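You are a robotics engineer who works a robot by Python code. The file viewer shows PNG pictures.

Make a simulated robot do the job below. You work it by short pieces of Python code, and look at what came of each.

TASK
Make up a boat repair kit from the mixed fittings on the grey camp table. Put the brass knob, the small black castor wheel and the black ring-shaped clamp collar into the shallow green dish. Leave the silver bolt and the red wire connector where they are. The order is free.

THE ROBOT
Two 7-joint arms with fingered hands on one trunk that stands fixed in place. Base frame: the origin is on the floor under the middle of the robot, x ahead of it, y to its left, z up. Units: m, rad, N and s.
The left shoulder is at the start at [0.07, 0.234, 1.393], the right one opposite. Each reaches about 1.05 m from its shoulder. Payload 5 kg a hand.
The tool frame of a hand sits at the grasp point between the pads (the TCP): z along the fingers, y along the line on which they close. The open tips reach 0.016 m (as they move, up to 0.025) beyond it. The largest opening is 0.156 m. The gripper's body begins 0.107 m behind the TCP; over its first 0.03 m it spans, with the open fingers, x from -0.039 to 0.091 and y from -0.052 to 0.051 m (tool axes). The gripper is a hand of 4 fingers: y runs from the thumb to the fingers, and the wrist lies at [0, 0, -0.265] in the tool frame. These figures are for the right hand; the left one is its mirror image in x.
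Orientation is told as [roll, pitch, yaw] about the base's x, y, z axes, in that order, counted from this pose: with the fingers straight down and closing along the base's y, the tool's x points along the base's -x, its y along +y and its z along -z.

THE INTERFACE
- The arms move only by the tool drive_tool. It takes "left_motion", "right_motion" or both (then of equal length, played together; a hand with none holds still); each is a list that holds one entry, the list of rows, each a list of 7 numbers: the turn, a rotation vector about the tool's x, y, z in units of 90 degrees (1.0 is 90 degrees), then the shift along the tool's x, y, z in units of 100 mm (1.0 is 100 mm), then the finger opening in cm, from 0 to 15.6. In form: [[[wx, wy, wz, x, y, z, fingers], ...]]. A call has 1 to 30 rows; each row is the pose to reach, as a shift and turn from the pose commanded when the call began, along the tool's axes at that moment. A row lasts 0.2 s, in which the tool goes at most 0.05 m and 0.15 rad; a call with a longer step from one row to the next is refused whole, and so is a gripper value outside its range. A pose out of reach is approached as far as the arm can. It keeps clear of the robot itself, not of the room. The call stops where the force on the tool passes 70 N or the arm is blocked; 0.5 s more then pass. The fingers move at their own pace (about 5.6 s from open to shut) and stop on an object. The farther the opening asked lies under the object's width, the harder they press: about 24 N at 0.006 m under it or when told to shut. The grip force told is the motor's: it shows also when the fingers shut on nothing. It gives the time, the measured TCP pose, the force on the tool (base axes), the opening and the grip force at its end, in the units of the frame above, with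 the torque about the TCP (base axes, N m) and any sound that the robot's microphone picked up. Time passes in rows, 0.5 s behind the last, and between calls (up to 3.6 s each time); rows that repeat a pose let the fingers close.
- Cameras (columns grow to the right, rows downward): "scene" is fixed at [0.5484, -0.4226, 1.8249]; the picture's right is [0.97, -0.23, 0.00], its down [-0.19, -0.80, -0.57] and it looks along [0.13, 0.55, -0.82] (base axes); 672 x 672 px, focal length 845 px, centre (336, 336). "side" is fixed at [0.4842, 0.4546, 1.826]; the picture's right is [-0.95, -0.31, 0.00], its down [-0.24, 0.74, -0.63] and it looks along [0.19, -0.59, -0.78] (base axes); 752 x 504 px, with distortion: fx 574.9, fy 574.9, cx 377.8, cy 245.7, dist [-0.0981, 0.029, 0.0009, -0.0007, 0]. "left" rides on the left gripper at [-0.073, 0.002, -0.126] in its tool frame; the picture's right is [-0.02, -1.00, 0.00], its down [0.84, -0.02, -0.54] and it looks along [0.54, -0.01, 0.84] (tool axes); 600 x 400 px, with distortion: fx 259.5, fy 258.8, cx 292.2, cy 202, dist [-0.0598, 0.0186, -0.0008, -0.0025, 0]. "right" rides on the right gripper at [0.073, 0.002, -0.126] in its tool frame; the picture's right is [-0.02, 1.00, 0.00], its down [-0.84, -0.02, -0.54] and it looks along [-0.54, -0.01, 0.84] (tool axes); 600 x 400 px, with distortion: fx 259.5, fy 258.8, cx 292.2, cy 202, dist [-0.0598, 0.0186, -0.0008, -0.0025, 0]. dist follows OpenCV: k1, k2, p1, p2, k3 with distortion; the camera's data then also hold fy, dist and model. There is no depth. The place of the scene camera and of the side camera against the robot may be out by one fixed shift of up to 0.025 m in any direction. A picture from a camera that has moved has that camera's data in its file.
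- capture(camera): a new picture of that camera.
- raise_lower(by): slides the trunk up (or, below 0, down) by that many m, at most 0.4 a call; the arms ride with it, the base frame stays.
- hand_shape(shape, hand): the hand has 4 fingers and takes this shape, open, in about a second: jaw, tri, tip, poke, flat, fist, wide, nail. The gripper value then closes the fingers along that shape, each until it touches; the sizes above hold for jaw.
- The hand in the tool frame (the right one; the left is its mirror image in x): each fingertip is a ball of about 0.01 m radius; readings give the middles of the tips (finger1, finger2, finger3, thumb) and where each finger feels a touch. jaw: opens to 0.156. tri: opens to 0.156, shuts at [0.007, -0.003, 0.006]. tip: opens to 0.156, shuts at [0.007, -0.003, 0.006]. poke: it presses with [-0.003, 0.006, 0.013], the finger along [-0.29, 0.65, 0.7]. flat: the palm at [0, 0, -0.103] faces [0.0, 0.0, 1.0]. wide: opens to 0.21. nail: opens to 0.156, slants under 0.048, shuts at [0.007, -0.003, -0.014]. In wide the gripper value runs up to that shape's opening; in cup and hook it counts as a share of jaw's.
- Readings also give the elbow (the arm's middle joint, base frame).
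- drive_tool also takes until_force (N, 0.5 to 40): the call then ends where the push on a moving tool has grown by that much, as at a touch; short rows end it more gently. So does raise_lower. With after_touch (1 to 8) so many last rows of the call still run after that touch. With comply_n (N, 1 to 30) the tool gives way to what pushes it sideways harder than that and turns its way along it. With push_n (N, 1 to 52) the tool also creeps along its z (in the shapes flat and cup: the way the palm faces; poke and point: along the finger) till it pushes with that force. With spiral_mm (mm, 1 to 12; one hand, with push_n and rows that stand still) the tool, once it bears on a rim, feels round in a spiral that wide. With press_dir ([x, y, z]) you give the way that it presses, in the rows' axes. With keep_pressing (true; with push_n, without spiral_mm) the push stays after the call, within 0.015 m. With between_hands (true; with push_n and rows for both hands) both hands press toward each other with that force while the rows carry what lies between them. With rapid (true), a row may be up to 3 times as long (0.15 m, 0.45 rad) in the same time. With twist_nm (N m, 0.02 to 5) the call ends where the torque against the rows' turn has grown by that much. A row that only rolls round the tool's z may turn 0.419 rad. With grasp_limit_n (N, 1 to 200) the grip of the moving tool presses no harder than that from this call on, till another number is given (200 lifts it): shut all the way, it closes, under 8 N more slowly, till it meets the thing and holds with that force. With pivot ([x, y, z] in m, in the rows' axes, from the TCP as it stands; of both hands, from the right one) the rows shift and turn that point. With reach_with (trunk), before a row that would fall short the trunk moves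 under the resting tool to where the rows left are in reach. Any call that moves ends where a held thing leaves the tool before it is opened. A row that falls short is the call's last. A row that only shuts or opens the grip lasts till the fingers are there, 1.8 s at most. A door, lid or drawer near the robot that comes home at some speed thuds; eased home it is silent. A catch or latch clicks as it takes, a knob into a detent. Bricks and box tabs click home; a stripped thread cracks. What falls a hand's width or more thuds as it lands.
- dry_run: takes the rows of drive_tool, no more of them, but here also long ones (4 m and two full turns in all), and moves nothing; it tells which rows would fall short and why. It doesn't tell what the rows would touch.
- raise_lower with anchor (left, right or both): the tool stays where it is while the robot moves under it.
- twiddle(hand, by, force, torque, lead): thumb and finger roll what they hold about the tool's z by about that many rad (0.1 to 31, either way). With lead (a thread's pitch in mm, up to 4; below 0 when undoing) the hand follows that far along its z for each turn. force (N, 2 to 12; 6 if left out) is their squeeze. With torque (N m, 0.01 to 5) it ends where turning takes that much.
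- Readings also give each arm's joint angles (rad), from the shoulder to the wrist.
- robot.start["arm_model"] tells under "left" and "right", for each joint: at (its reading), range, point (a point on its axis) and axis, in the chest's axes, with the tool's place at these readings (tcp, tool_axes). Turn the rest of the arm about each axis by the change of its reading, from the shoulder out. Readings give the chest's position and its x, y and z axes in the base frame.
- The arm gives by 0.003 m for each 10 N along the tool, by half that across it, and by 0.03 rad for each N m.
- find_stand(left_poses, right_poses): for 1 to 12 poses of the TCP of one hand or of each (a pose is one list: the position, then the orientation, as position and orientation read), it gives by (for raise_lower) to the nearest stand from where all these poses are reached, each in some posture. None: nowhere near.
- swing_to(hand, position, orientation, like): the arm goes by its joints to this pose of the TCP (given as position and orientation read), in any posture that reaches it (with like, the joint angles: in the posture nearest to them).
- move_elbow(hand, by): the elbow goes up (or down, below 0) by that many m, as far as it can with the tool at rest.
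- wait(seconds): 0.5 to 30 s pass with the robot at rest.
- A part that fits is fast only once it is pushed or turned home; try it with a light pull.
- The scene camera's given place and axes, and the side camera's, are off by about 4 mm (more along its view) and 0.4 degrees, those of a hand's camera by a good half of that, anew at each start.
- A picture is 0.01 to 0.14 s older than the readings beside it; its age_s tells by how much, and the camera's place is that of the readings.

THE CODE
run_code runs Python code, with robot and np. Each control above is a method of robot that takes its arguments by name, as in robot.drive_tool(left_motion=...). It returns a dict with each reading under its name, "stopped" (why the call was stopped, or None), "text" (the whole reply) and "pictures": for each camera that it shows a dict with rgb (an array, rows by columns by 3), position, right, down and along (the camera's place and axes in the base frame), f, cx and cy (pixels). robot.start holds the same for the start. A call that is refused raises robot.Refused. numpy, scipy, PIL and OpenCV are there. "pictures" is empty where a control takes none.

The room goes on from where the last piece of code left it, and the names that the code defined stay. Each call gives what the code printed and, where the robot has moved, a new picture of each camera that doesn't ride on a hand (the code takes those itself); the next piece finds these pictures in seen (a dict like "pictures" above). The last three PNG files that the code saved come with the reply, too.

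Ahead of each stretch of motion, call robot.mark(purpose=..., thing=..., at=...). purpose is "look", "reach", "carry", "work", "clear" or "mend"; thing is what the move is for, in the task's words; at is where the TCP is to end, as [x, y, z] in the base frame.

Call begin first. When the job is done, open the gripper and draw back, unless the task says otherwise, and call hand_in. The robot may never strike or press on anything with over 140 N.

Request:
begin()

```text
The code runs in /workdir/runs/start0.
time: 0.0
left_position: [0.4499, 0.2888, 1.3034]
left_orientation: [0.0, 0.001, -0.001]
left_ft_force: [0.2, 0.7, 0.1]
left_ft_torque: [0.0, 0.0, 0.03]
left_width: 0.1559
left_finger_force: 0.1
left_shape: jaw
left_fingertips: [[-0.0218, 0.0877, 0.0068], [0.0215, 0.0886, 0.0061], [0.0215, -0.0876, 0.0064], [-0.0216, -0.0885, 0.006]]
left_joint angles: [0.082, 2.313, 0.051, 2.07, -0.845, 1.351, -1.168]
left_elbow: [0.0854, 0.4914, 1.6313]
right_position: [0.4278, -0.1488, 1.3021]
right_orientation: [-0.001, -0.004, -0.001]
right_ft_force: [0.6, 0.1, 0.4]
right_ft_torque: [-0.01, 0.0, 0.02]
right_width: 0.1558
right_finger_force: 0.0
right_shape: jaw
right_fingertips: [[0.0212, 0.0869, 0.0062], [-0.0213, 0.0871, 0.0065], [-0.0216, -0.0872, 0.0065], [0.022, -0.0862, 0.0059]]
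right_joint angles: [-0.211, 2.388, 0.501, 2.124, -0.792, 1.309, 2.321]
right_elbow: [0.1541, -0.4626, 1.6474]
trunk travel left (down, up): [-0.778, 0.162]
chest position: [-0.0007, 0.0001, 1.3975]
chest axes: [[1.0, 0.0, -0.0001], [0.0, 1.0, 0.0], [0.0001, 0.0, 1.0]]
at 0 s; pictures: scene, side
```

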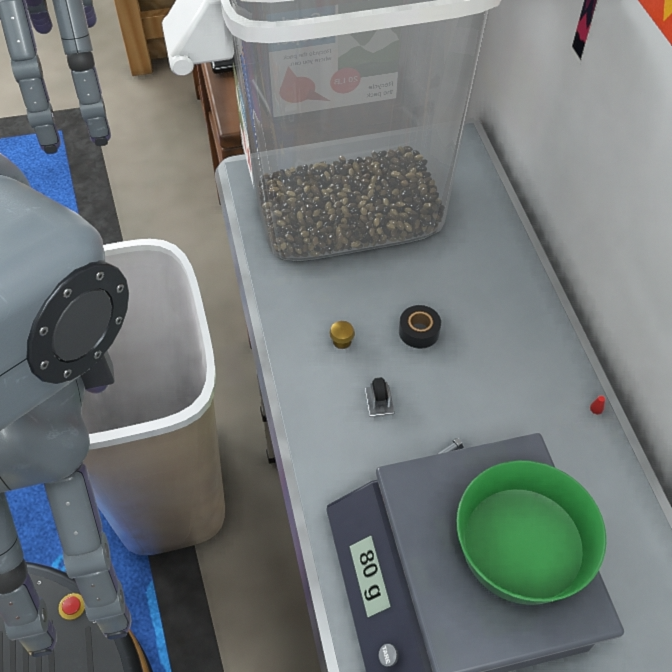

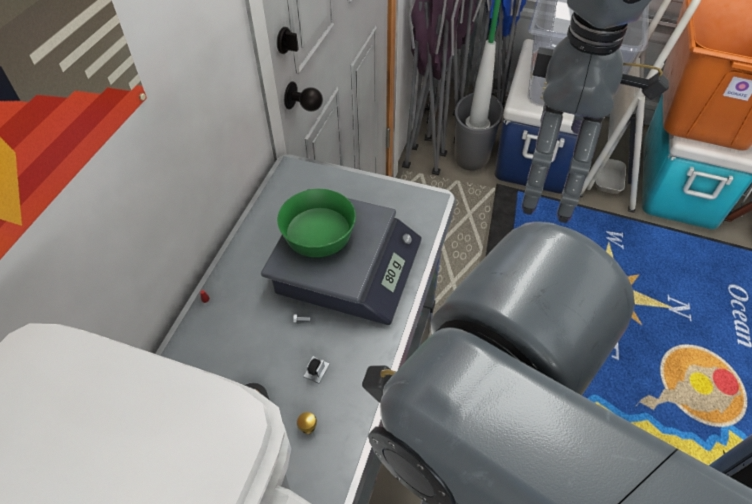

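```python
from PIL import Image
import cv2
S=robot.start
print(S.keys())
P=S['pictures']
for k,v in P.items():
    print(k,{a:b for a,b in v.items() if a!='rgb'})
def crop(p,box,s,name):
    im=Image.fromarray(p['rgb']).crop(box); im=im.resize((im.width*s,im.height*s),Image.BICUBIC); im.save(name)
crop(P['scene'],(300,280,500,480),5,'a.png')
crop(P['side'],(220,290,380,450),6,'b.png')
l=robot.capture(camera='left'); r=robot.capture(camera='right')
print(l.keys(), l['text'])
Image.fromarray(np.vstack([l['pictures']['left']['rgb'],r['pictures']['right']['rgb']])).save('c.png')
print(S['arm_model'])
```

```text
dict_keys(['stopped', 'text', 'time', 'left_position', 'left_orientation', 'left_ft_force', 'left_ft_torque', 'left_width', 'left_finger_force', 'left_shape', 'left_fingertips', 'left_joint angles', 'left_elbow', 'right_position', 'right_orientation', 'right_ft_force', 'right_ft_torque', 'right_width', 'right_finger_force', 'right_shape', 'right_fingertips', 'right_joint angles', 'right_elbow', 'trunk travel left (down, up)', 'chest position', 'chest axes', 'pictures', 'arm_model'])
scene {'position': array([ 0.5484, -0.4226,  1.8249]), 'right': array([ 0.9741, -0.2263,  0.    ]), 'down': array([-0.186 , -0.8007, -0.5695]), 'along': array([ 0.1289,  0.5547, -0.822 ]), 'f': 845.2, 'cx': 336.0, 'cy': 336.0, 'age_s': 0.12}
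right {'position': array([ 0.3542, -0.1457,  1.4269]), 'right': array([0.0255, 0.9997, 0.001 ]), 'down': array([ 0.8372, -0.0219,  0.5464]), 'along': array([ 0.5463, -0.0132, -0.8375]), 'f': 259.5, 'cx': 292.2, 'cy': 202.0, 'fy': 258.8, 'dist': array([-0.0598,  0.0186, -0.0008, -0.0025,  0.    ]), 'model': 'radial', 'age_s': 0.102}
left {'position': array([0.5243, 0.2879, 1.4289]), 'right': array([ 0.0241, -0.9997, -0.0011]), 'down': array([-0.8388, -0.0208,  0.544 ]), 'along': array([-0.5439, -0.0121, -0.8391]), 'f': 259.5, 'cx': 292.2, 'cy': 202.0, 'fy': 258.8, 'dist': array([-0.0598,  0.0186, -0.0008, -0.0025,  0.    ]), 'model': 'radial', 'age_s': 0.116}
side {'position': array([0.4842, 0.4546, 1.826 ]), 'right': array([-0.9509, -0.3095,  0.    ]), 'down': array([-0.2415,  0.7422, -0.6252]), 'along': array([ 0.1935, -0.5945, -0.7805]), 'f': 574.9, 'cx': 377.8, 'cy': 245.7, 'fy': 574.9, 'dist': array([-0.0981,  0.029 ,  0.0009, -0.0007,  0.    ]), 'model': 'radial', 'age_s': 0.116}
dict_keys(['stopped', 'text', 'taken', 'pictures']) taken
{'left': {'at': [0.08273, 2.31186, 0.04974, 2.06926, -0.84526, 1.35158, -1.16815], 'range': [[-1.15192, 2.96706], [-0.40143, 2.56563], [-2.56563, 2.56563], [0.03491, 2.51327], [-2.86234, 2.86234], [-2.00713, 2.00713], [-3.00197, 3.00197]], 'point': [[0.0699, 0.1569, -0.0046], [0.0699, 0.2335, -0.0046], [0.064, 0.3113, 0.0663], [0.0828, 0.4917, 0.2357], [0.2183, 0.4608, 0.2276], [0.4498, 0.2885, 0.1653], [0.4499, 0.2885, 0.1103]], 'axis': [[0.0, -1.0, 0.0], [0.9966, 0.0, 0.0827], [0.0558, -0.7378, -0.6728], [0.1105, 0.6742, -0.7302], [-0.8983, 0.3822, 0.217], [0.3915, 0.9202, 0.0002], [-0.0005, 0.0, 1.0]], 'slides': [False, False, False, False, False, False, False], 'tcp': [0.45, 0.2885, -0.0993], 'tool_axes': [[-1.0, -0.0003, -0.0005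], [-0.0003, 1.0, 0.0], [0.0005, 0.0, -1.0]]}, 'right': {'at': [-0.21136, 2.38709, 0.50161, 2.12441, -0.79325, 1.30952, 2.32181], 'range': [[-1.15192, 2.96706], [-0.40143, 2.56563], [-2.56563, 2.56563], [0.03491, 2.51327], [-2.86234, 2.86234], [-2.00713, 2.00713], [-3.00197, 3.00197]], 'point': [[0.0699, -0.157, -0.0046], [0.0699, -0.2336, -0.0046], [0.086, -0.3058, 0.0705], [0.1539, -0.4628, 0.2503], [0.2699, -0.3869, 0.2378], [0.427, -0.1481, 0.1639], [0.4271, -0.1481, 0.1089]], 'axis': [[0.0, -1.0, 0.0], [-0.9778, 0.0, 0.2096], [0.1527, -0.685, 0.7124], [-0.3443, 0.6388, 0.688], [0.7077, 0.6582, -0.2569], [-0.6812, 0.7321, -0.001], [0.0018, 0.0003, -1.0]], 'slides': [False, False, False, False, False, False, False], 'tcp': [0.4275, -0.148, -0.1007], 'tool_axes': [[-1.0, 0.0016, -0.0018], [0.0016, 1.0, 0.0003], [0.0018, 0.0003, -1.0]]}}
at 0 s; pictures: a.png, b.png, c.png
```

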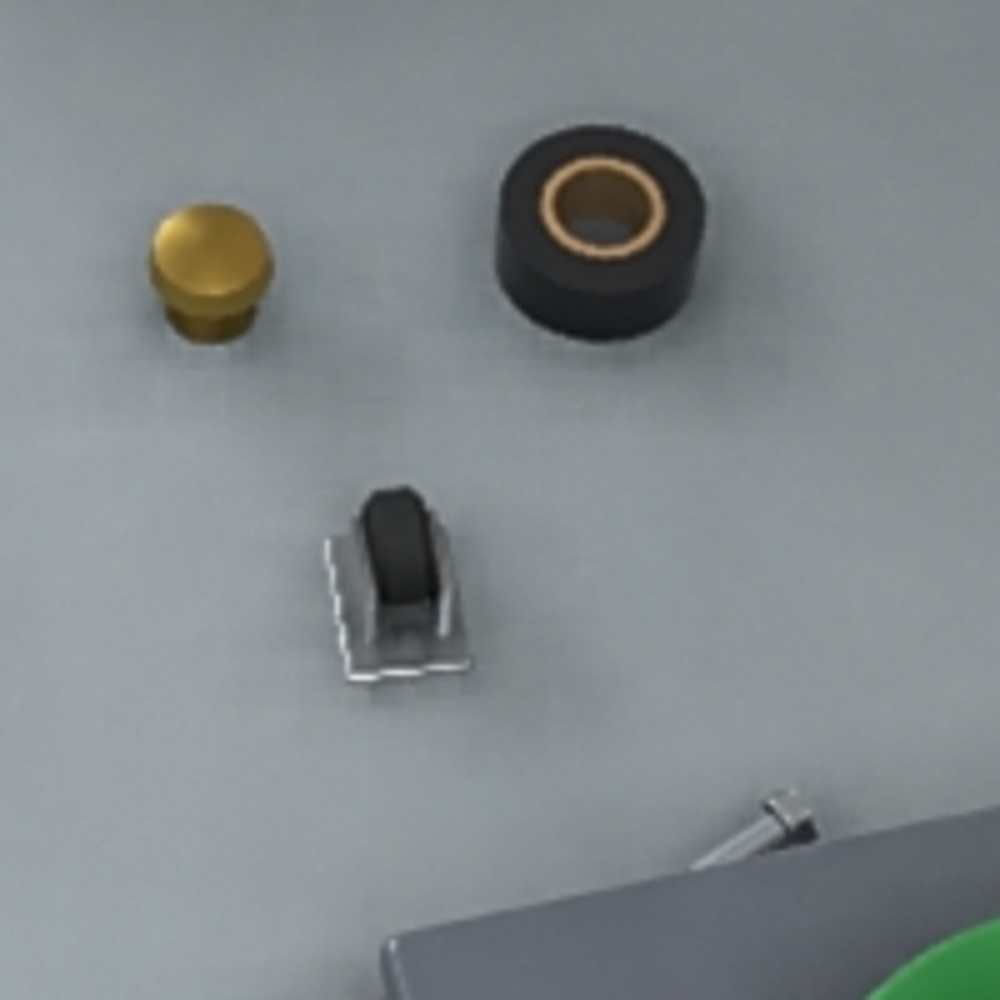

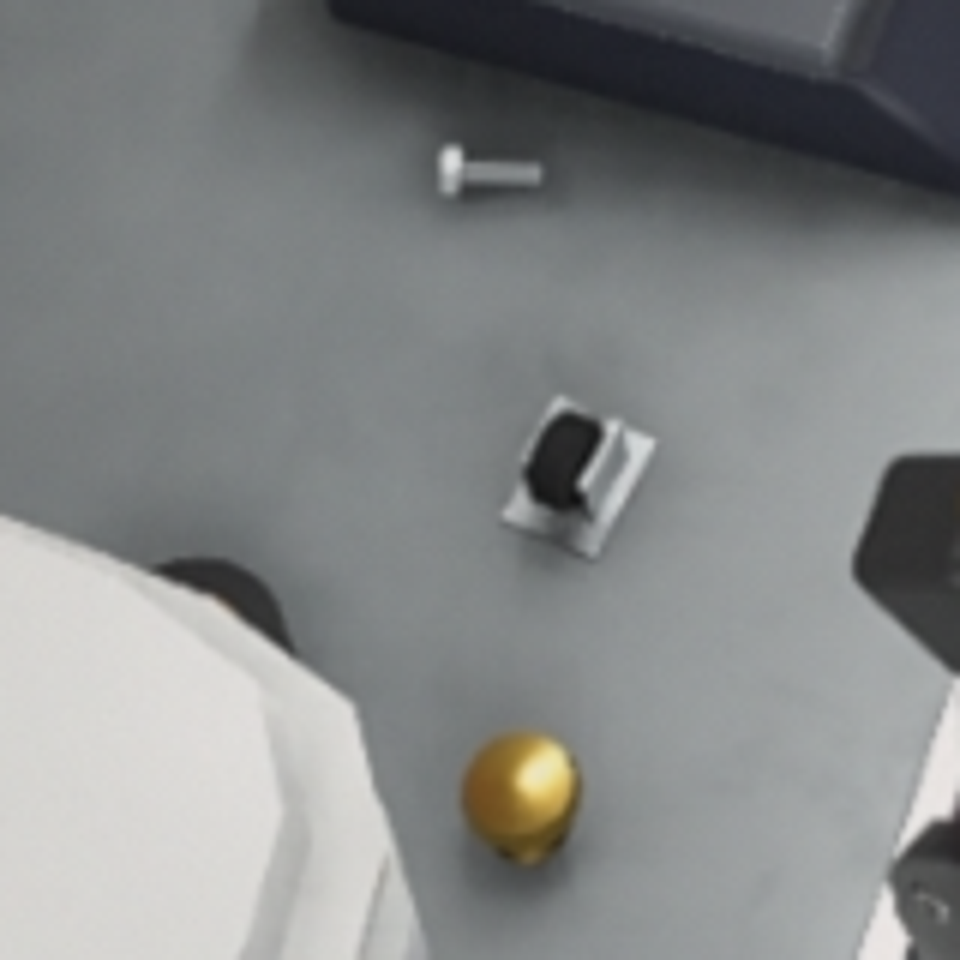

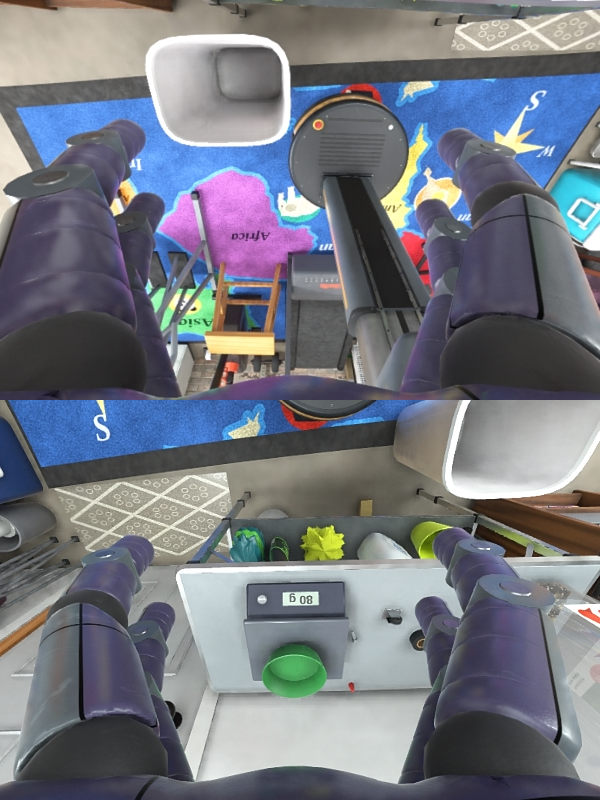

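```python
def ray(p,uv):
    K=np.array([[p['f'],0,p['cx']],[0,p.get('fy',p['f']),p['cy']],[0,0,1.]])
    d=p.get('dist',None)
    n=cv2.undistortPoints(np.array([[uv]],float),K,None if d is None else np.array(d,float))[0,0]
    v=np.array(p['right'])*n[0]+np.array(p['down'])*n[1]+np.array(p['along'])
    return np.array(p['position'],float),v/np.linalg.norm(v)
def tri(*obs):
    A=np.zeros((3,3));b=np.zeros(3);rs=[]
    for p,uv in obs:
        o,d=ray(p,uv);M=np.eye(3)-np.outer(d,d);A+=M;b+=M@o;rs.append((o,M))
    x=np.linalg.solve(A,b)
    return x.round(4),[round(float(np.linalg.norm(M@(x-o))),4) for o,M in rs]
def onz(p,uv,z):
    o,d=ray(p,uv);return (o+d*(z-o[2])/d[2]).round(4)
def proj(p,X):
    X=np.atleast_2d(X)-np.array(p['position'])
    c=np.stack([X@np.array(p['right']),X@np.array(p['down']),X@np.array(p['along'])],1)
    K=np.array([[p['f'],0,p['cx']],[0,p.get('fy',p['f']),p['cy']],[0,0,1.]])
    d=p.get('dist',None)
    return cv2.projectPoints(c,np.zeros(3),np.zeros(3),K,None if d is None else np.array(d,float))[0][:,0]
sc,sd,rh=P['scene'],P['side'],r['pictures']['right']
A=lambda x,y:(300+x/5-.5,280+y/5-.5)
B=lambda x,y:(220+x/6-.5,290+y/6-.5)
print('knob',tri((sc,A(211,250)),(sd,B(522,783))))
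print('castor corners',tri((sc,A(349,680)),(sd,B(657,440))),tri((sc,A(470,665)),(sd,B(562,397))),tri((sc,A(326,540)),(sd,B(594,556))))
print('wheel',tri((sc,A(398,535)),(sd,B(562,455))))
print('bolt head',tri((sc,A(790,815)),(sd,B(451,170))))
print('red',tri((sc,(598,405)),(sd,(204.5,296.5))))
crop(sc,(320,420,672,672),3,'a.png')
crop(sd,(240,160,460,340),5,'b.png')
crop(rh,(220,150,460,320),5,'c.png')
```

```text
knob (array([0.6935, 0.1643, 0.9675]), [0.0015, 0.0015])
castor corners (array([0.7008, 0.0507, 0.9446]), [0.0018, 0.0018]) (array([0.7302, 0.0474, 0.9464]), [0.0024, 0.0024]) (array([0.7048, 0.0895, 0.9448]), [0.0016, 0.0016])
wheel (array([0.718 , 0.0738, 0.9677]), [0.0019, 0.0019])
bolt head (array([ 0.7898, -0.0102,  0.9505]), [0.0011, 0.0011])
red (array([ 9.672e-01, -3.000e-04,  9.500e-01]), [0.0001, 0.0001])
at 0 s; pictures: a.png, b.png, c.png
```

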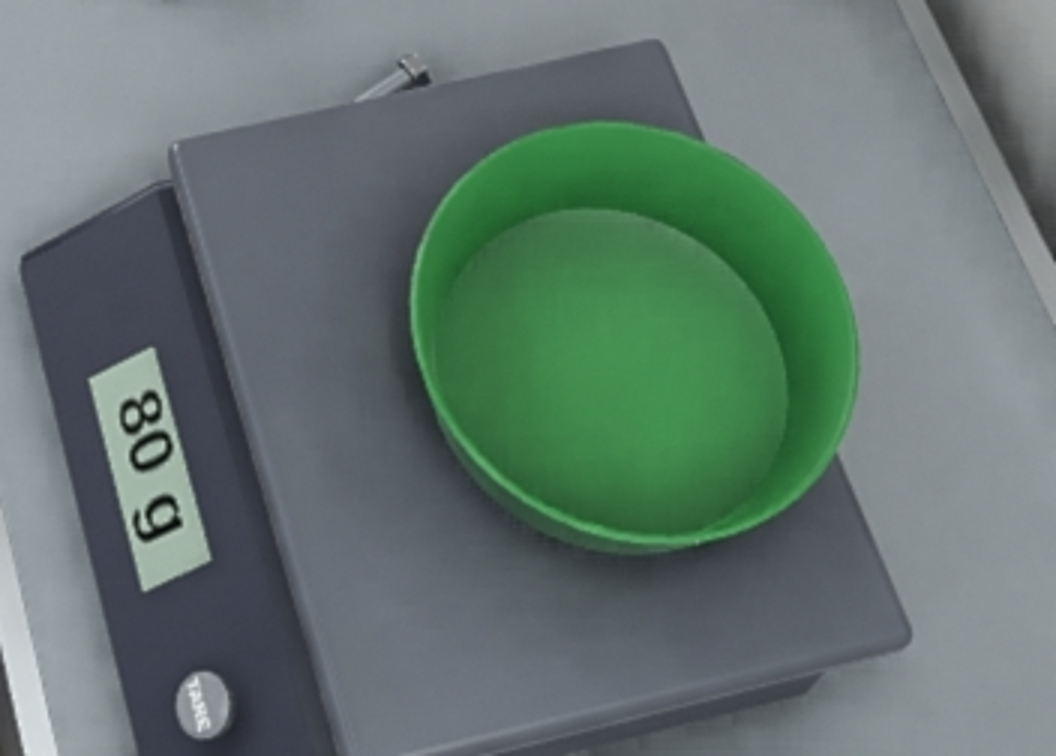

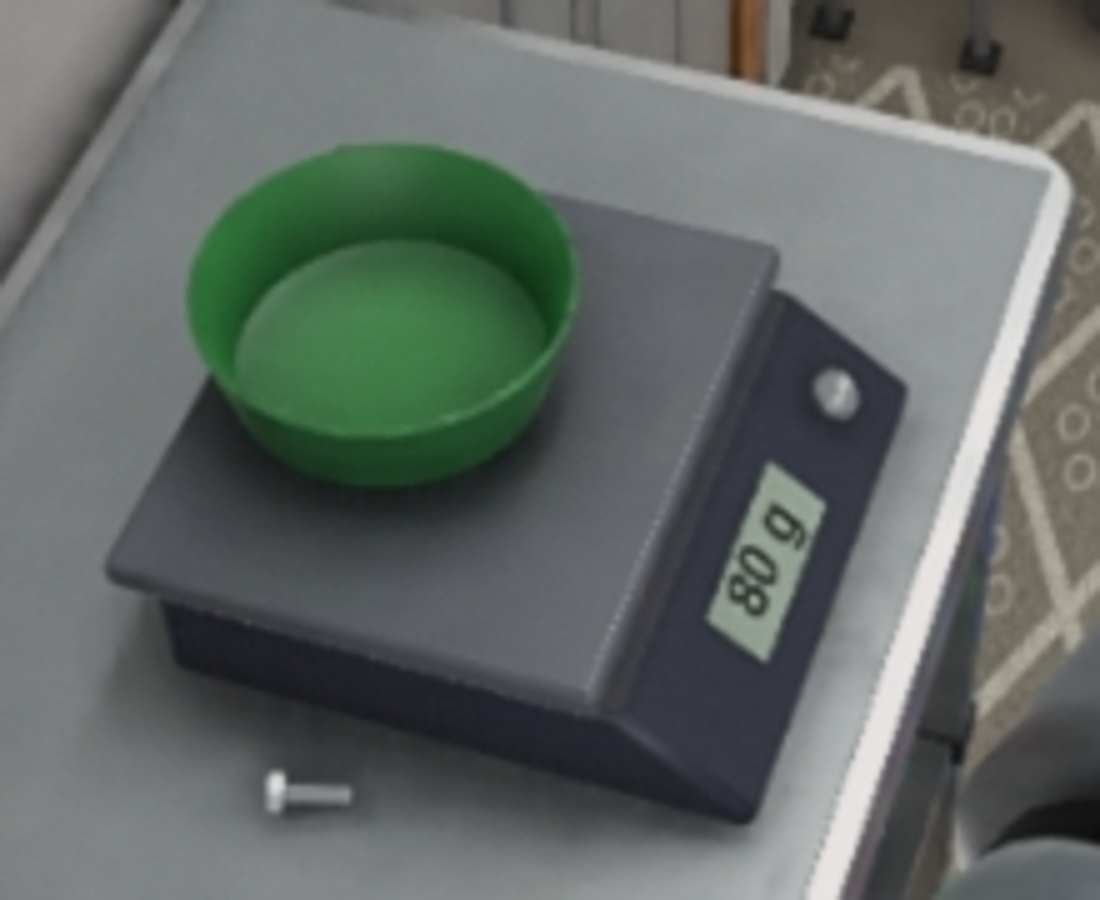

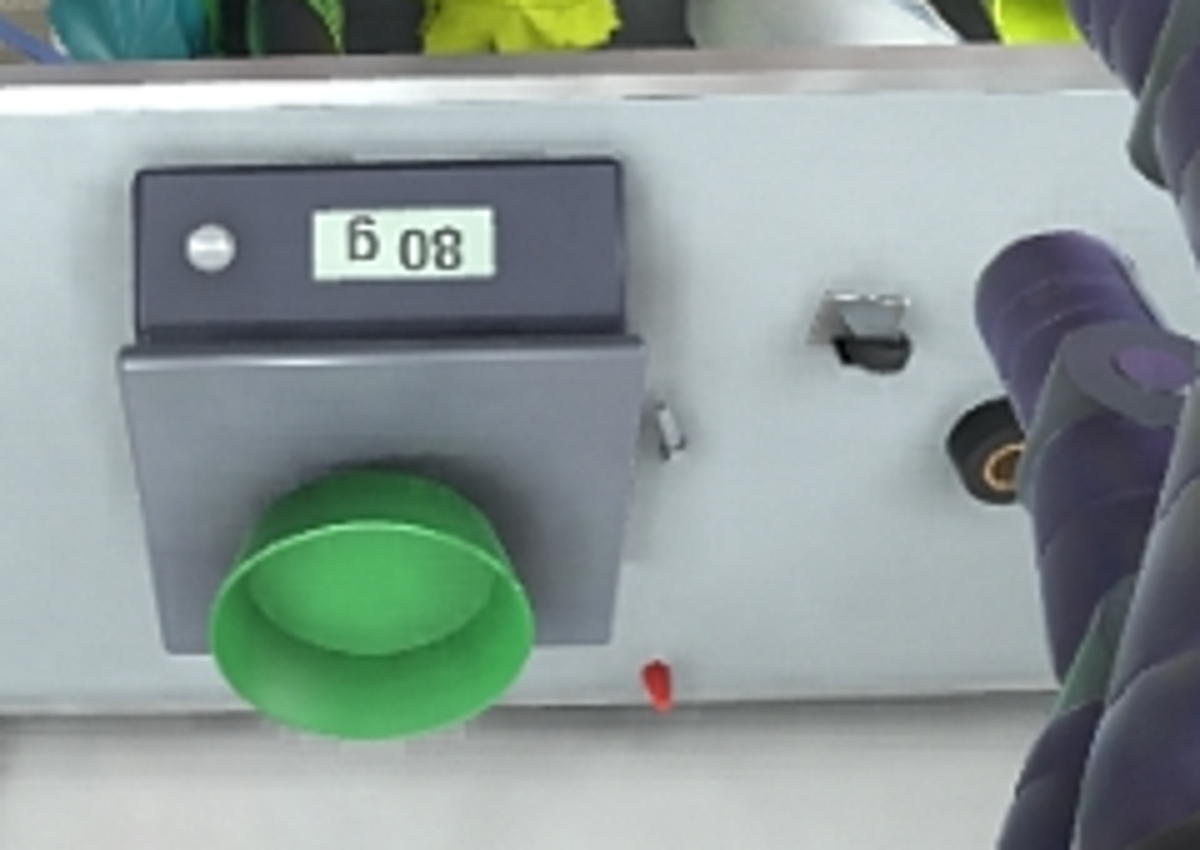

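```python
from scipy.optimize import least_squares
from scipy.spatial.transform import Rotation as Rot, Slerp
A2=lambda x,y:(320+x/3-.5,420+y/3-.5)
B2=lambda x,y:(240+x/5-.5,160+y/5-.5)
C2=lambda x,y:(220+x/5-.5,150+y/5-.5)
cor={
 'd1':(A2(89,379),B2(767,662),C2(494,207)),
 'd2':(A2(154,347),B2(706,620),C2(495,276)),
 'd3':(A2(211,560),B2(772,462),C2(314,281)),
 'd4':(A2(143,592),B2(826,500),C2(313,211)),
 'tare':(A2(203,705),B2(837,393),C2(211,247)),
 'p1':(A2(174,146),B2(594,695),C2(643,349)),
 'p2':(A2(660,41),B2(108,568),C2(610,641)),
 'red':((598,405),(204.5,296.5),C2(657,683)),
 'bolt':(A(790,815),B(451,170),C2(672,449)),
 'c1':(A(349,680),B(657,440),C2(826,294)),
 'c2':(A(470,665),B(562,397),C2(808,343)),
 'c3':(A(326,540),B(594,556),C2(910,296)),
}
def shifted(p,s):
    q=dict(p);q['position']=np.array(p['position'])+s;return q
X0={k:tri((sc,v[0]),(sd,v[1])) for k,v in cor.items()}
for k in X0: print(k,X0[k],proj(rh,X0[k][0])-cor[k][2])
def res(s):
    return np.concatenate([(proj(rh,X0[k][0]+s)[0]-cor[k][2]) for k in cor])
o=least_squares(res,np.zeros(3));print(o.x,o.fun.round(1))
R0=np.diag([-1,1,-1.])
def Rof(e): return Rot.from_euler('xyz',e).as_matrix()@R0
for h in ['left','right']:
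    T=np.array(S[h+'_position'])+np.array(S[h+'_fingertips'])@Rof(S[h+'_orientation']).T
    print(h,T,proj(sc,T),proj(sd,T), proj(sc,T-o.x),proj(sd,T-o.x))
crop(sc,(0,80,140,180),7,'a.png')
crop(sc,(0,560,160,672),6,'b.png')
crop(sd,(500,150,620,240),8,'c.png')
```

```text
d1 (array([ 0.6372, -0.108 ,  0.9652]), [0.0014, 0.0014]) [[-4.79563659  3.36586331]]
d2 (array([ 0.6603, -0.1078,  0.9816]), [0.0015, 0.0015]) [[-4.56630961  3.10784438]]
d3 (array([ 0.6596, -0.1837,  0.9817]), [0.0008, 0.0008]) [[-4.82451027  2.64996437]]
d4 (array([ 0.6374, -0.1844,  0.9661]), [0.0015, 0.0015]) [[-5.21461802  3.68031051]]
tare (array([ 0.6461, -0.2268,  0.9772]), [0.0014, 0.0014]) [[-5.28525562  3.3073265 ]]
p1 (array([ 0.6816, -0.048 ,  1.0095]), [0.001, 0.001]) [[-4.14819497  4.1549499 ]]
p2 (array([ 0.8637, -0.0465,  1.0072]), [0.0001, 0.0001]) [[-3.65067494  3.88793605]]
red (array([ 9.672e-01, -3.000e-04,  9.500e-01]), [0.0001, 0.0001]) [[-2.55519238  3.04713402]]
bolt (array([ 0.7898, -0.0102,  0.9505]), [0.0011, 0.0011]) [[-2.42155643  3.75733348]]
c1 (array([0.7008, 0.0507, 0.9446]), [0.0018, 0.0018]) [[-3.44074876  3.37843136]]
c2 (array([0.7302, 0.0474, 0.9464]), [0.0024, 0.0024]) [[-3.05326608  4.22840819]]
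c3 (array([0.7048, 0.0895, 0.9448]), [0.0016, 0.0016]) [[-3.92932672  4.04050547]]
[-0.00242414  0.01015094 -0.00966182] [-0.3 -0.1 -0.1 -0.5  0.1 -1.  -0.3  0.2 -0.  -0.3  0.1  0.2 -0.   0.
  0.5 -0.3  1.   0.3 -0.1  0.   0.2  0.8 -0.8  0.7]
left [[0.47178088 0.37647816 1.2965782 ]
 [0.42848252 0.37742146 1.2973215 ]
 [0.42830602 0.20122155 1.2970215 ]
 [0.47140548 0.20027845 1.2973784 ]] [[ 87.14483075  19.71084264]
 [ 43.94322021  24.37176531]
 [ 50.58380808 140.82834036]
 [ 98.70748898 133.82871903]] [[421.47773994 582.02350358]
 [472.71109376 600.58588479]
 [512.86881865 406.14652155]
 [470.04031117 392.80384738]] [[ 87.89096135  16.95316503]
 [ 44.01936234  21.66848946]
 [ 50.78705312 139.8298317 ]
 [ 99.7536084  132.71368802]] [[422.73450592 566.35416186]
 [474.25091595 584.76927309]
 [514.14001615 392.03391138]
 [471.16398631 378.80386929]]
right [[ 0.40671222 -0.06188511  1.29572835]
 [ 0.44921326 -0.06172791  1.29559816]
 [ 0.44933826 -0.23602804  1.29577365]
 [ 0.40573724 -0.23498384  1.29619825]] [[ 35.01892375 389.29434234]
 [ 93.92680204 378.00475957]
 [112.96060307 609.94054167]
 [ 41.26951731 624.20203149]] [[565.82386919 219.10505579]
 [531.97223838 211.26702636]
 [548.97965387 126.01864938]
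 [579.23515002 132.71568676]] [[ 34.92992457 393.51050068]
 [ 95.12082647 381.93592974]
 [114.87279069 620.61661735]
 [ 41.32704951 635.36459254]] [[566.70697427 207.66108511]
 [532.80475937 199.91056806]
 [549.6338349  116.14418336]
 [579.91542083 122.75422609]]
at 0 s; pictures: a.png, b.png, c.png
```

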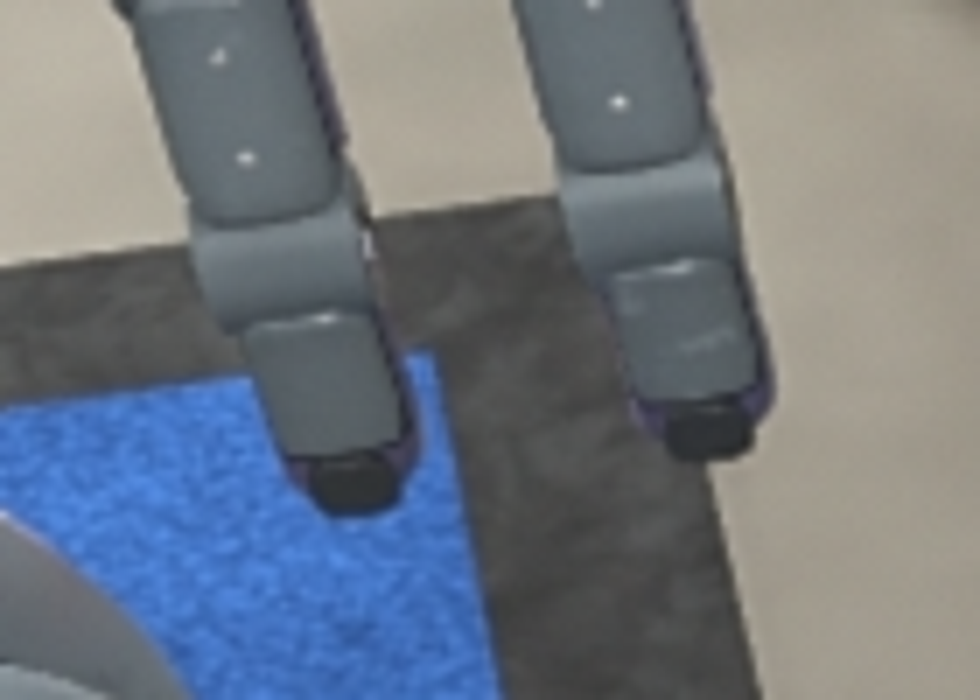

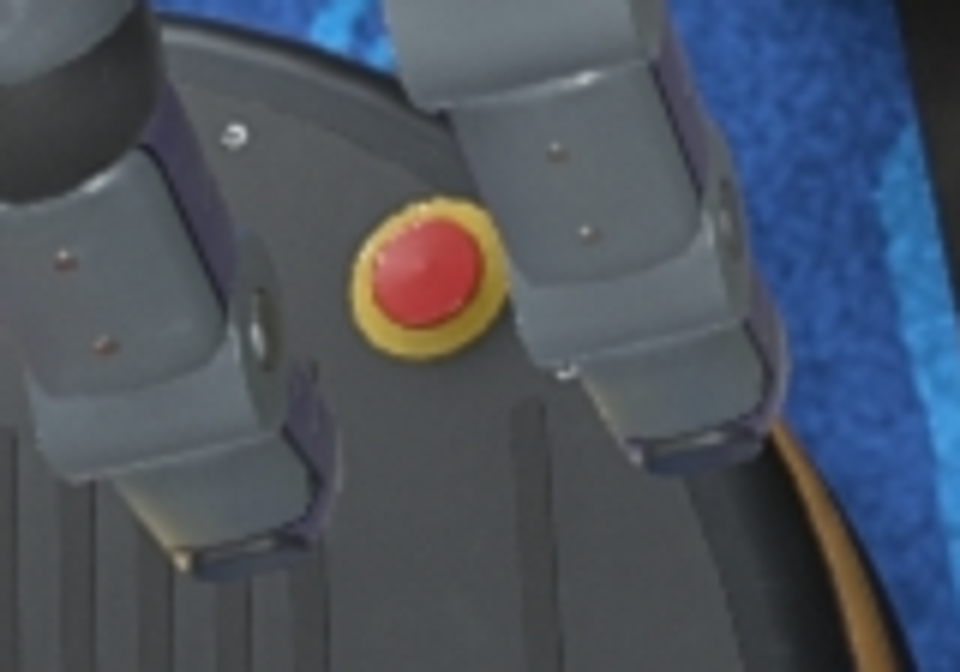

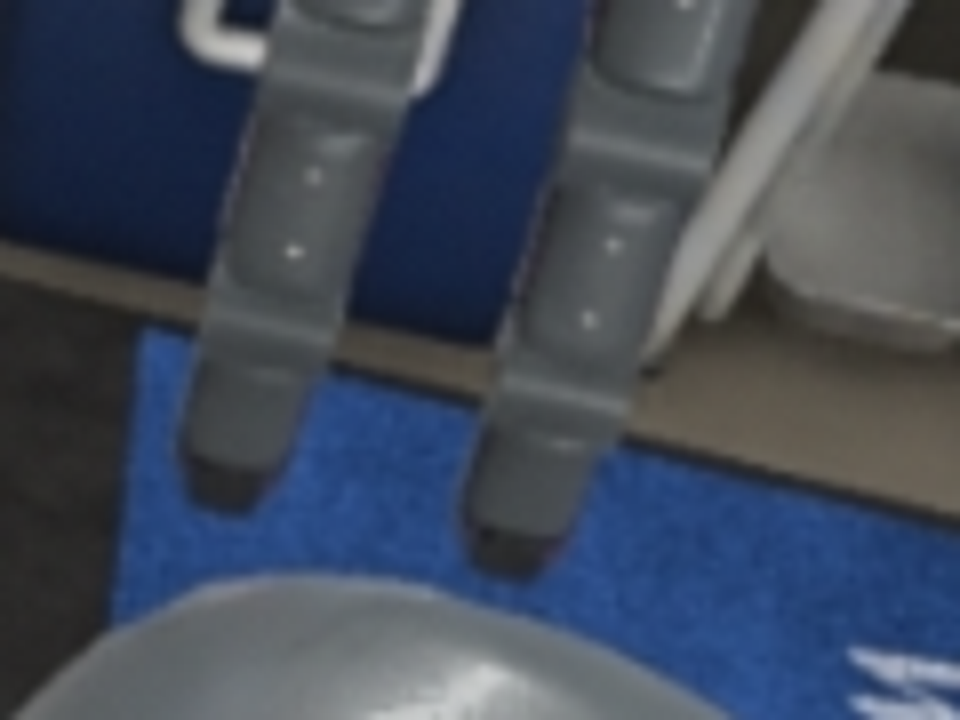

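```python
sh=o.x.copy()
sc2,sd2=shifted(sc,sh),shifted(sd,sh)
ZT=0.933
def fitcircle(obs,x0):
    def f(x):
        out=[]
        for p,pts in obs:
            for uv in pts:
                oo,d=ray(p,uv);q=oo+d*(x[2]-oo[2])/d[2]
                out.append(np.hypot(*(q[:2]-x[:2]))-x[3])
        return out
    q=least_squares(f,x0);return q.x.round(4),np.abs(q.fun).max().round(4)
print('rim',fitcircle([(sc2,[A2(*u) for u in [(411,300),(600,122),(858,350),(660,546),(480,160),(780,205),(790,505),(500,480)]]),(sd2,[B2(*u) for u in [(187,295),(390,143),(579,280),(370,436),(500,395),(250,185)]]),(rh,[C2(*u) for u in [(210,630),(370,521),(534,630),(370,741)]])],[0.8,-0.15,1.05,0.07]))
print('floor',fitcircle([(sc2,[A2(*u) for u in [(433,340),(590,208),(787,395),(700,245),(500,233),(750,493)]]),(sd2,[B2(*u) for u in [(236,360),(400,240),(546,335),(300,268),(500,273)]]),(rh,[C2(*u) for u in [(250,595),(370,656),(495,595)]])],[0.8,-0.15,1.0,0.06]))
for h in [0.018,0.02,0.022]:
    print('ring top',onz(sc2,A(603,207),ZT+h),onz(sc2,A(499,207),ZT+h),onz(sc2,A(706,207),ZT+h),onz(sc2,A(603,293),ZT+h))
print('ring bottom front',onz(sc2,A(600,341),ZT))
print('ring tri',tri((sc2,A(603,207)),(rh,C2(1012,465))))
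print('knob', onz(sc2,A(150,262),0.953),onz(sc2,A(274,262),0.953),onz(sc2,A(211,344),ZT),onz(sc2,A(165,310),ZT),onz(sc2,A(258,310),ZT))
print('container bottom',onz(sc2,(285,263),ZT),onz(sc2,(440,238),ZT))
for z in [1.2,1.25,1.3,1.35]:
    print(z,'lid',onz(sc2,(240,30),z),onz(sc2,(490,3),z),'| side',onz(sd2,(280,405),z),onz(sd2,(30,325),z), '| handle',onz(sc2,(180,65),z))
print('wall',onz(sc2,(480,122),ZT),onz(sc2,(672,510),ZT))
crop(sc,(140,0,520,280),3,'a.png')
crop(sd,(0,280,420,504),3,'b.png')
```

```text
rim (array([ 0.7978, -0.1527,  1.0471,  0.0703]), np.float64(0.0036))
floor (array([ 0.7984, -0.1518,  1.0066,  0.0578]), np.float64(0.0021))
ring top [0.7899 0.1693 0.951 ] [0.7644 0.1752 0.951 ] [0.8152 0.1634 0.951 ] [0.7825 0.144  0.951 ]
ring top [0.7894 0.168  0.953 ] [0.7639 0.1739 0.953 ] [0.8146 0.1621 0.953 ] [0.782  0.1427 0.953 ]
ring top [0.7888 0.1666 0.955 ] [0.7634 0.1725 0.955 ] [0.8139 0.1608 0.955 ] [0.7814 0.1415 0.955 ]
ring bottom front [0.7826 0.1417 0.933 ]
ring tri (array([0.7877, 0.1634, 0.9583]), [0.0008, 0.0008])
knob [0.6747 0.1773 0.953 ] [0.7048 0.1703 0.953 ] [0.687 0.163 0.933] [0.6781 0.1757 0.933 ] [0.701  0.1703 0.933 ]
container bottom [0.6444 0.3153 0.933 ] [0.8615 0.3108 0.933 ]
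1.2 lid [0.6315 0.457  1.2   ] [0.9368 0.4409 1.2   ] | side [0.6684 0.2494 1.2   ] [1.0166 0.2557 1.2   ] | handle [0.5544 0.4085 1.2   ]
1.25 lid [0.6245 0.3864 1.25  ] [0.9051 0.3716 1.25  ] | side [0.6532 0.2669 1.25  ] [0.9732 0.2727 1.25  ] | handle [0.5537 0.3418 1.25  ]
1.3 lid [0.6176 0.3157 1.3   ] [0.8733 0.3022 1.3   ] | side [0.6381 0.2843 1.3   ] [0.9298 0.2896 1.3   ] | handle [0.553  0.2751 1.3   ]
1.35 lid [0.6106 0.245  1.35  ] [0.8415 0.2329 1.35  ] | side [0.6229 0.3018 1.35  ] [0.8864 0.3066 1.35  ] | handle [0.5523 0.2084 1.35  ]
wall [0.9911 0.5232 0.933 ] [ 0.9948 -0.1308  0.933 ]
at 0 s; pictures: a.png, b.png
```

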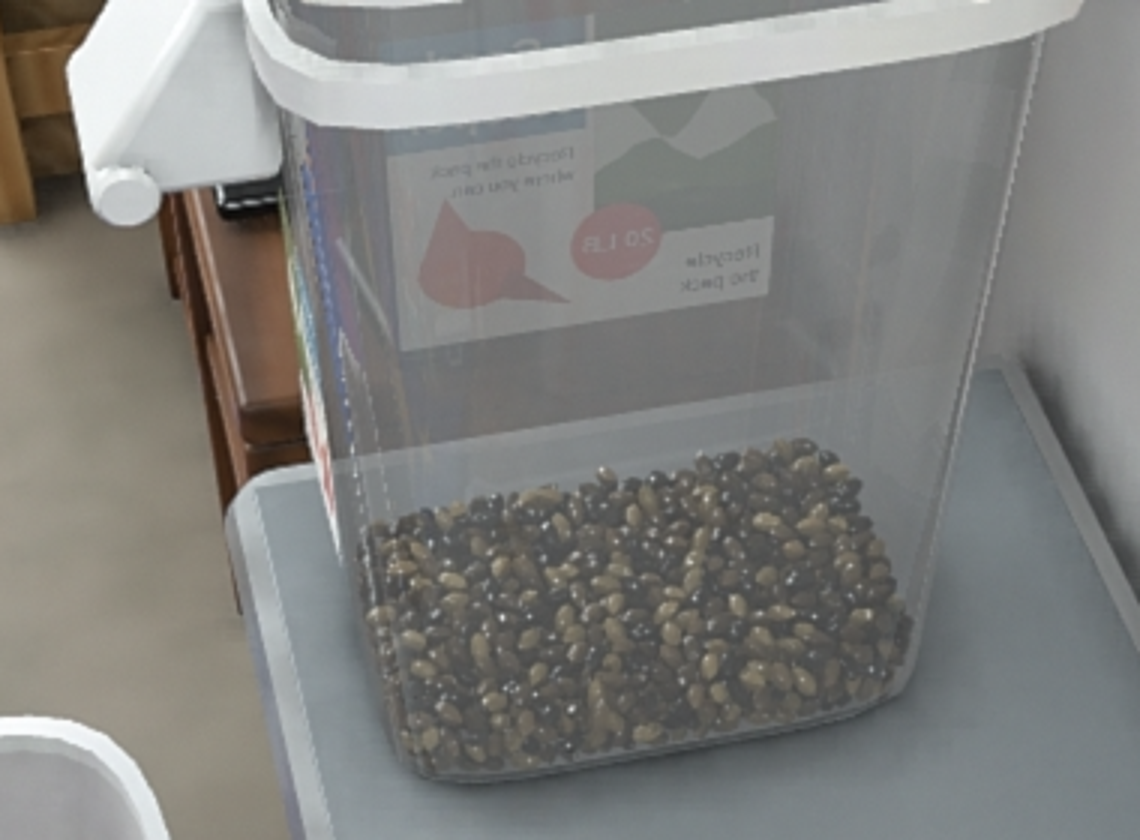

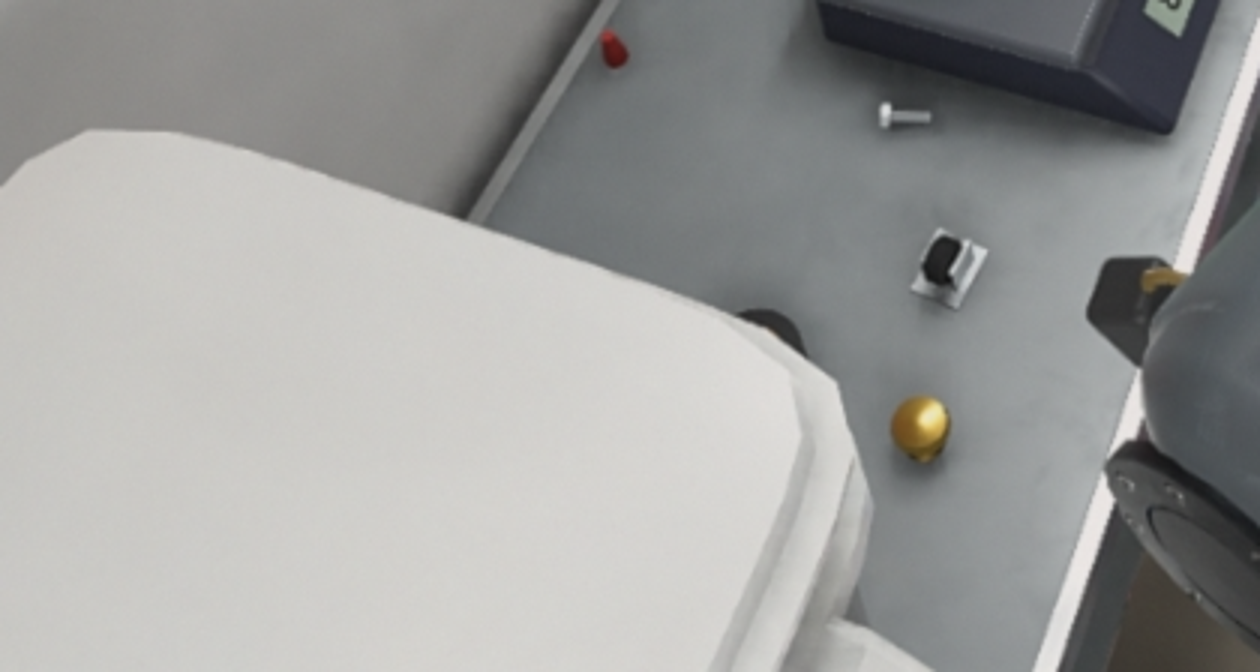

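```python
def ori(yaw,tilt=0):
    # tilt>0: fingers point forward along the yaw direction
    return [0.0,-np.radians(tilt),np.radians(yaw)]
print(Rof(ori(30,20)))
for nm,p,e in [('castor',[0.715,0.075,0.955],ori(84,0)),('castor',[0.715,0.075,0.955],ori(84,10)),('knob',[0.69,0.175,0.955],ori(35,0)),('knob',[0.69,0.175,0.955],ori(35,8)),('ring',[0.795,0.168,0.953],ori(30,15)),('ring',[0.795,0.168,0.953],ori(30,20)),('ring',[0.795,0.168,0.953],ori(30,25)),('dish',[0.8,-0.15,1.025],ori(84,0)),('dish',[0.83,-0.15,1.025],ori(0,22))]:
    print(nm,e,robot.find_stand(right_poses=[list(p)+list(e)])['text'])
robot.mark(purpose='reach',thing='small black castor wheel',at=[0.715,0.079,0.955])
st=robot.hand_shape(shape='tip',hand='right')
print(st['text'])
c=robot.capture(camera='right')['pictures']['right']
Image.fromarray(c['rgb']).resize((1200,800)).save('c.png')
```

```text
[[-0.81379768 -0.5         0.29619813]
 [-0.46984631  0.8660254   0.17101007]
 [-0.34202014  0.         -0.93969262]]
castor [0.0, np.float64(-0.0), np.float64(1.4660765716752369)] by: -0.1
castor [0.0, np.float64(-0.17453292519943295), np.float64(1.4660765716752369)] by: -0.1
knob [0.0, np.float64(-0.0), np.float64(0.6108652381980153)] by: -0.1
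knob [0.0, np.float64(-0.13962634015954636), np.float64(0.6108652381980153)] by: -0.1
ring [0.0, np.float64(-0.2617993877991494), np.float64(0.5235987755982988)] by: None
ring [0.0, np.float64(-0.3490658503988659), np.float64(0.5235987755982988)] by: -0.1
ring [0.0, np.float64(-0.4363323129985824), np.float64(0.5235987755982988)] by: -0.2
dish [0.0, np.float64(-0.0), np.float64(1.4660765716752369)] by: -0.1
dish [0.0, np.float64(-0.3839724354387525), np.float64(0.0)] by: -0.1
time: 0.9
left_position: [0.4501, 0.2889, 1.3033]
left_orientation: [0.0, 0.001, -0.001]
left_ft_force: [-0.4, -0.6, -0.3]
left_ft_torque: [0.01, -0.01, -0.01]
left_width: 0.1559
left_finger_force: 0.0
left_shape: jaw
left_fingertips: [[-0.0218, 0.0877, 0.0068], [0.0215, 0.0886, 0.0061], [0.0215, -0.0876, 0.0064], [-0.0216, -0.0885, 0.006]]
left_joint angles: [0.082, 2.313, 0.051, 2.068, -0.845, 1.351, -1.169]
left_elbow: [0.0854, 0.4914, 1.6313]
right_position: [0.4279, -0.1488, 1.3021]
right_orientation: [-0.001, -0.004, -0.001]
right_ft_force: [0.0, -0.1, -1.0]
right_ft_torque: [-0.01, 0.03, 0.03]
right_width: 0.1558
right_finger_force: 0.1
right_shape: tip
right_fingertips: [[0.0212, 0.0869, 0.0062], [-0.0213, 0.0871, 0.0065], [-0.0216, -0.0872, 0.0065], [0.022, -0.0862, 0.0059]]
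right_joint angles: [-0.211, 2.388, 0.503, 2.124, -0.792, 1.309, 2.321]
right_elbow: [0.1541, -0.4626, 1.6474]
trunk travel left (down, up): [-0.778, 0.162]
chest position: [-0.0006, 0.0002, 1.3975]
chest axes: [[1.0, 0.0, -0.0001], [0.0, 1.0, 0.0], [0.0001, 0.0, 1.0]]
at 1 s; pictures: scene, side, c.png
```

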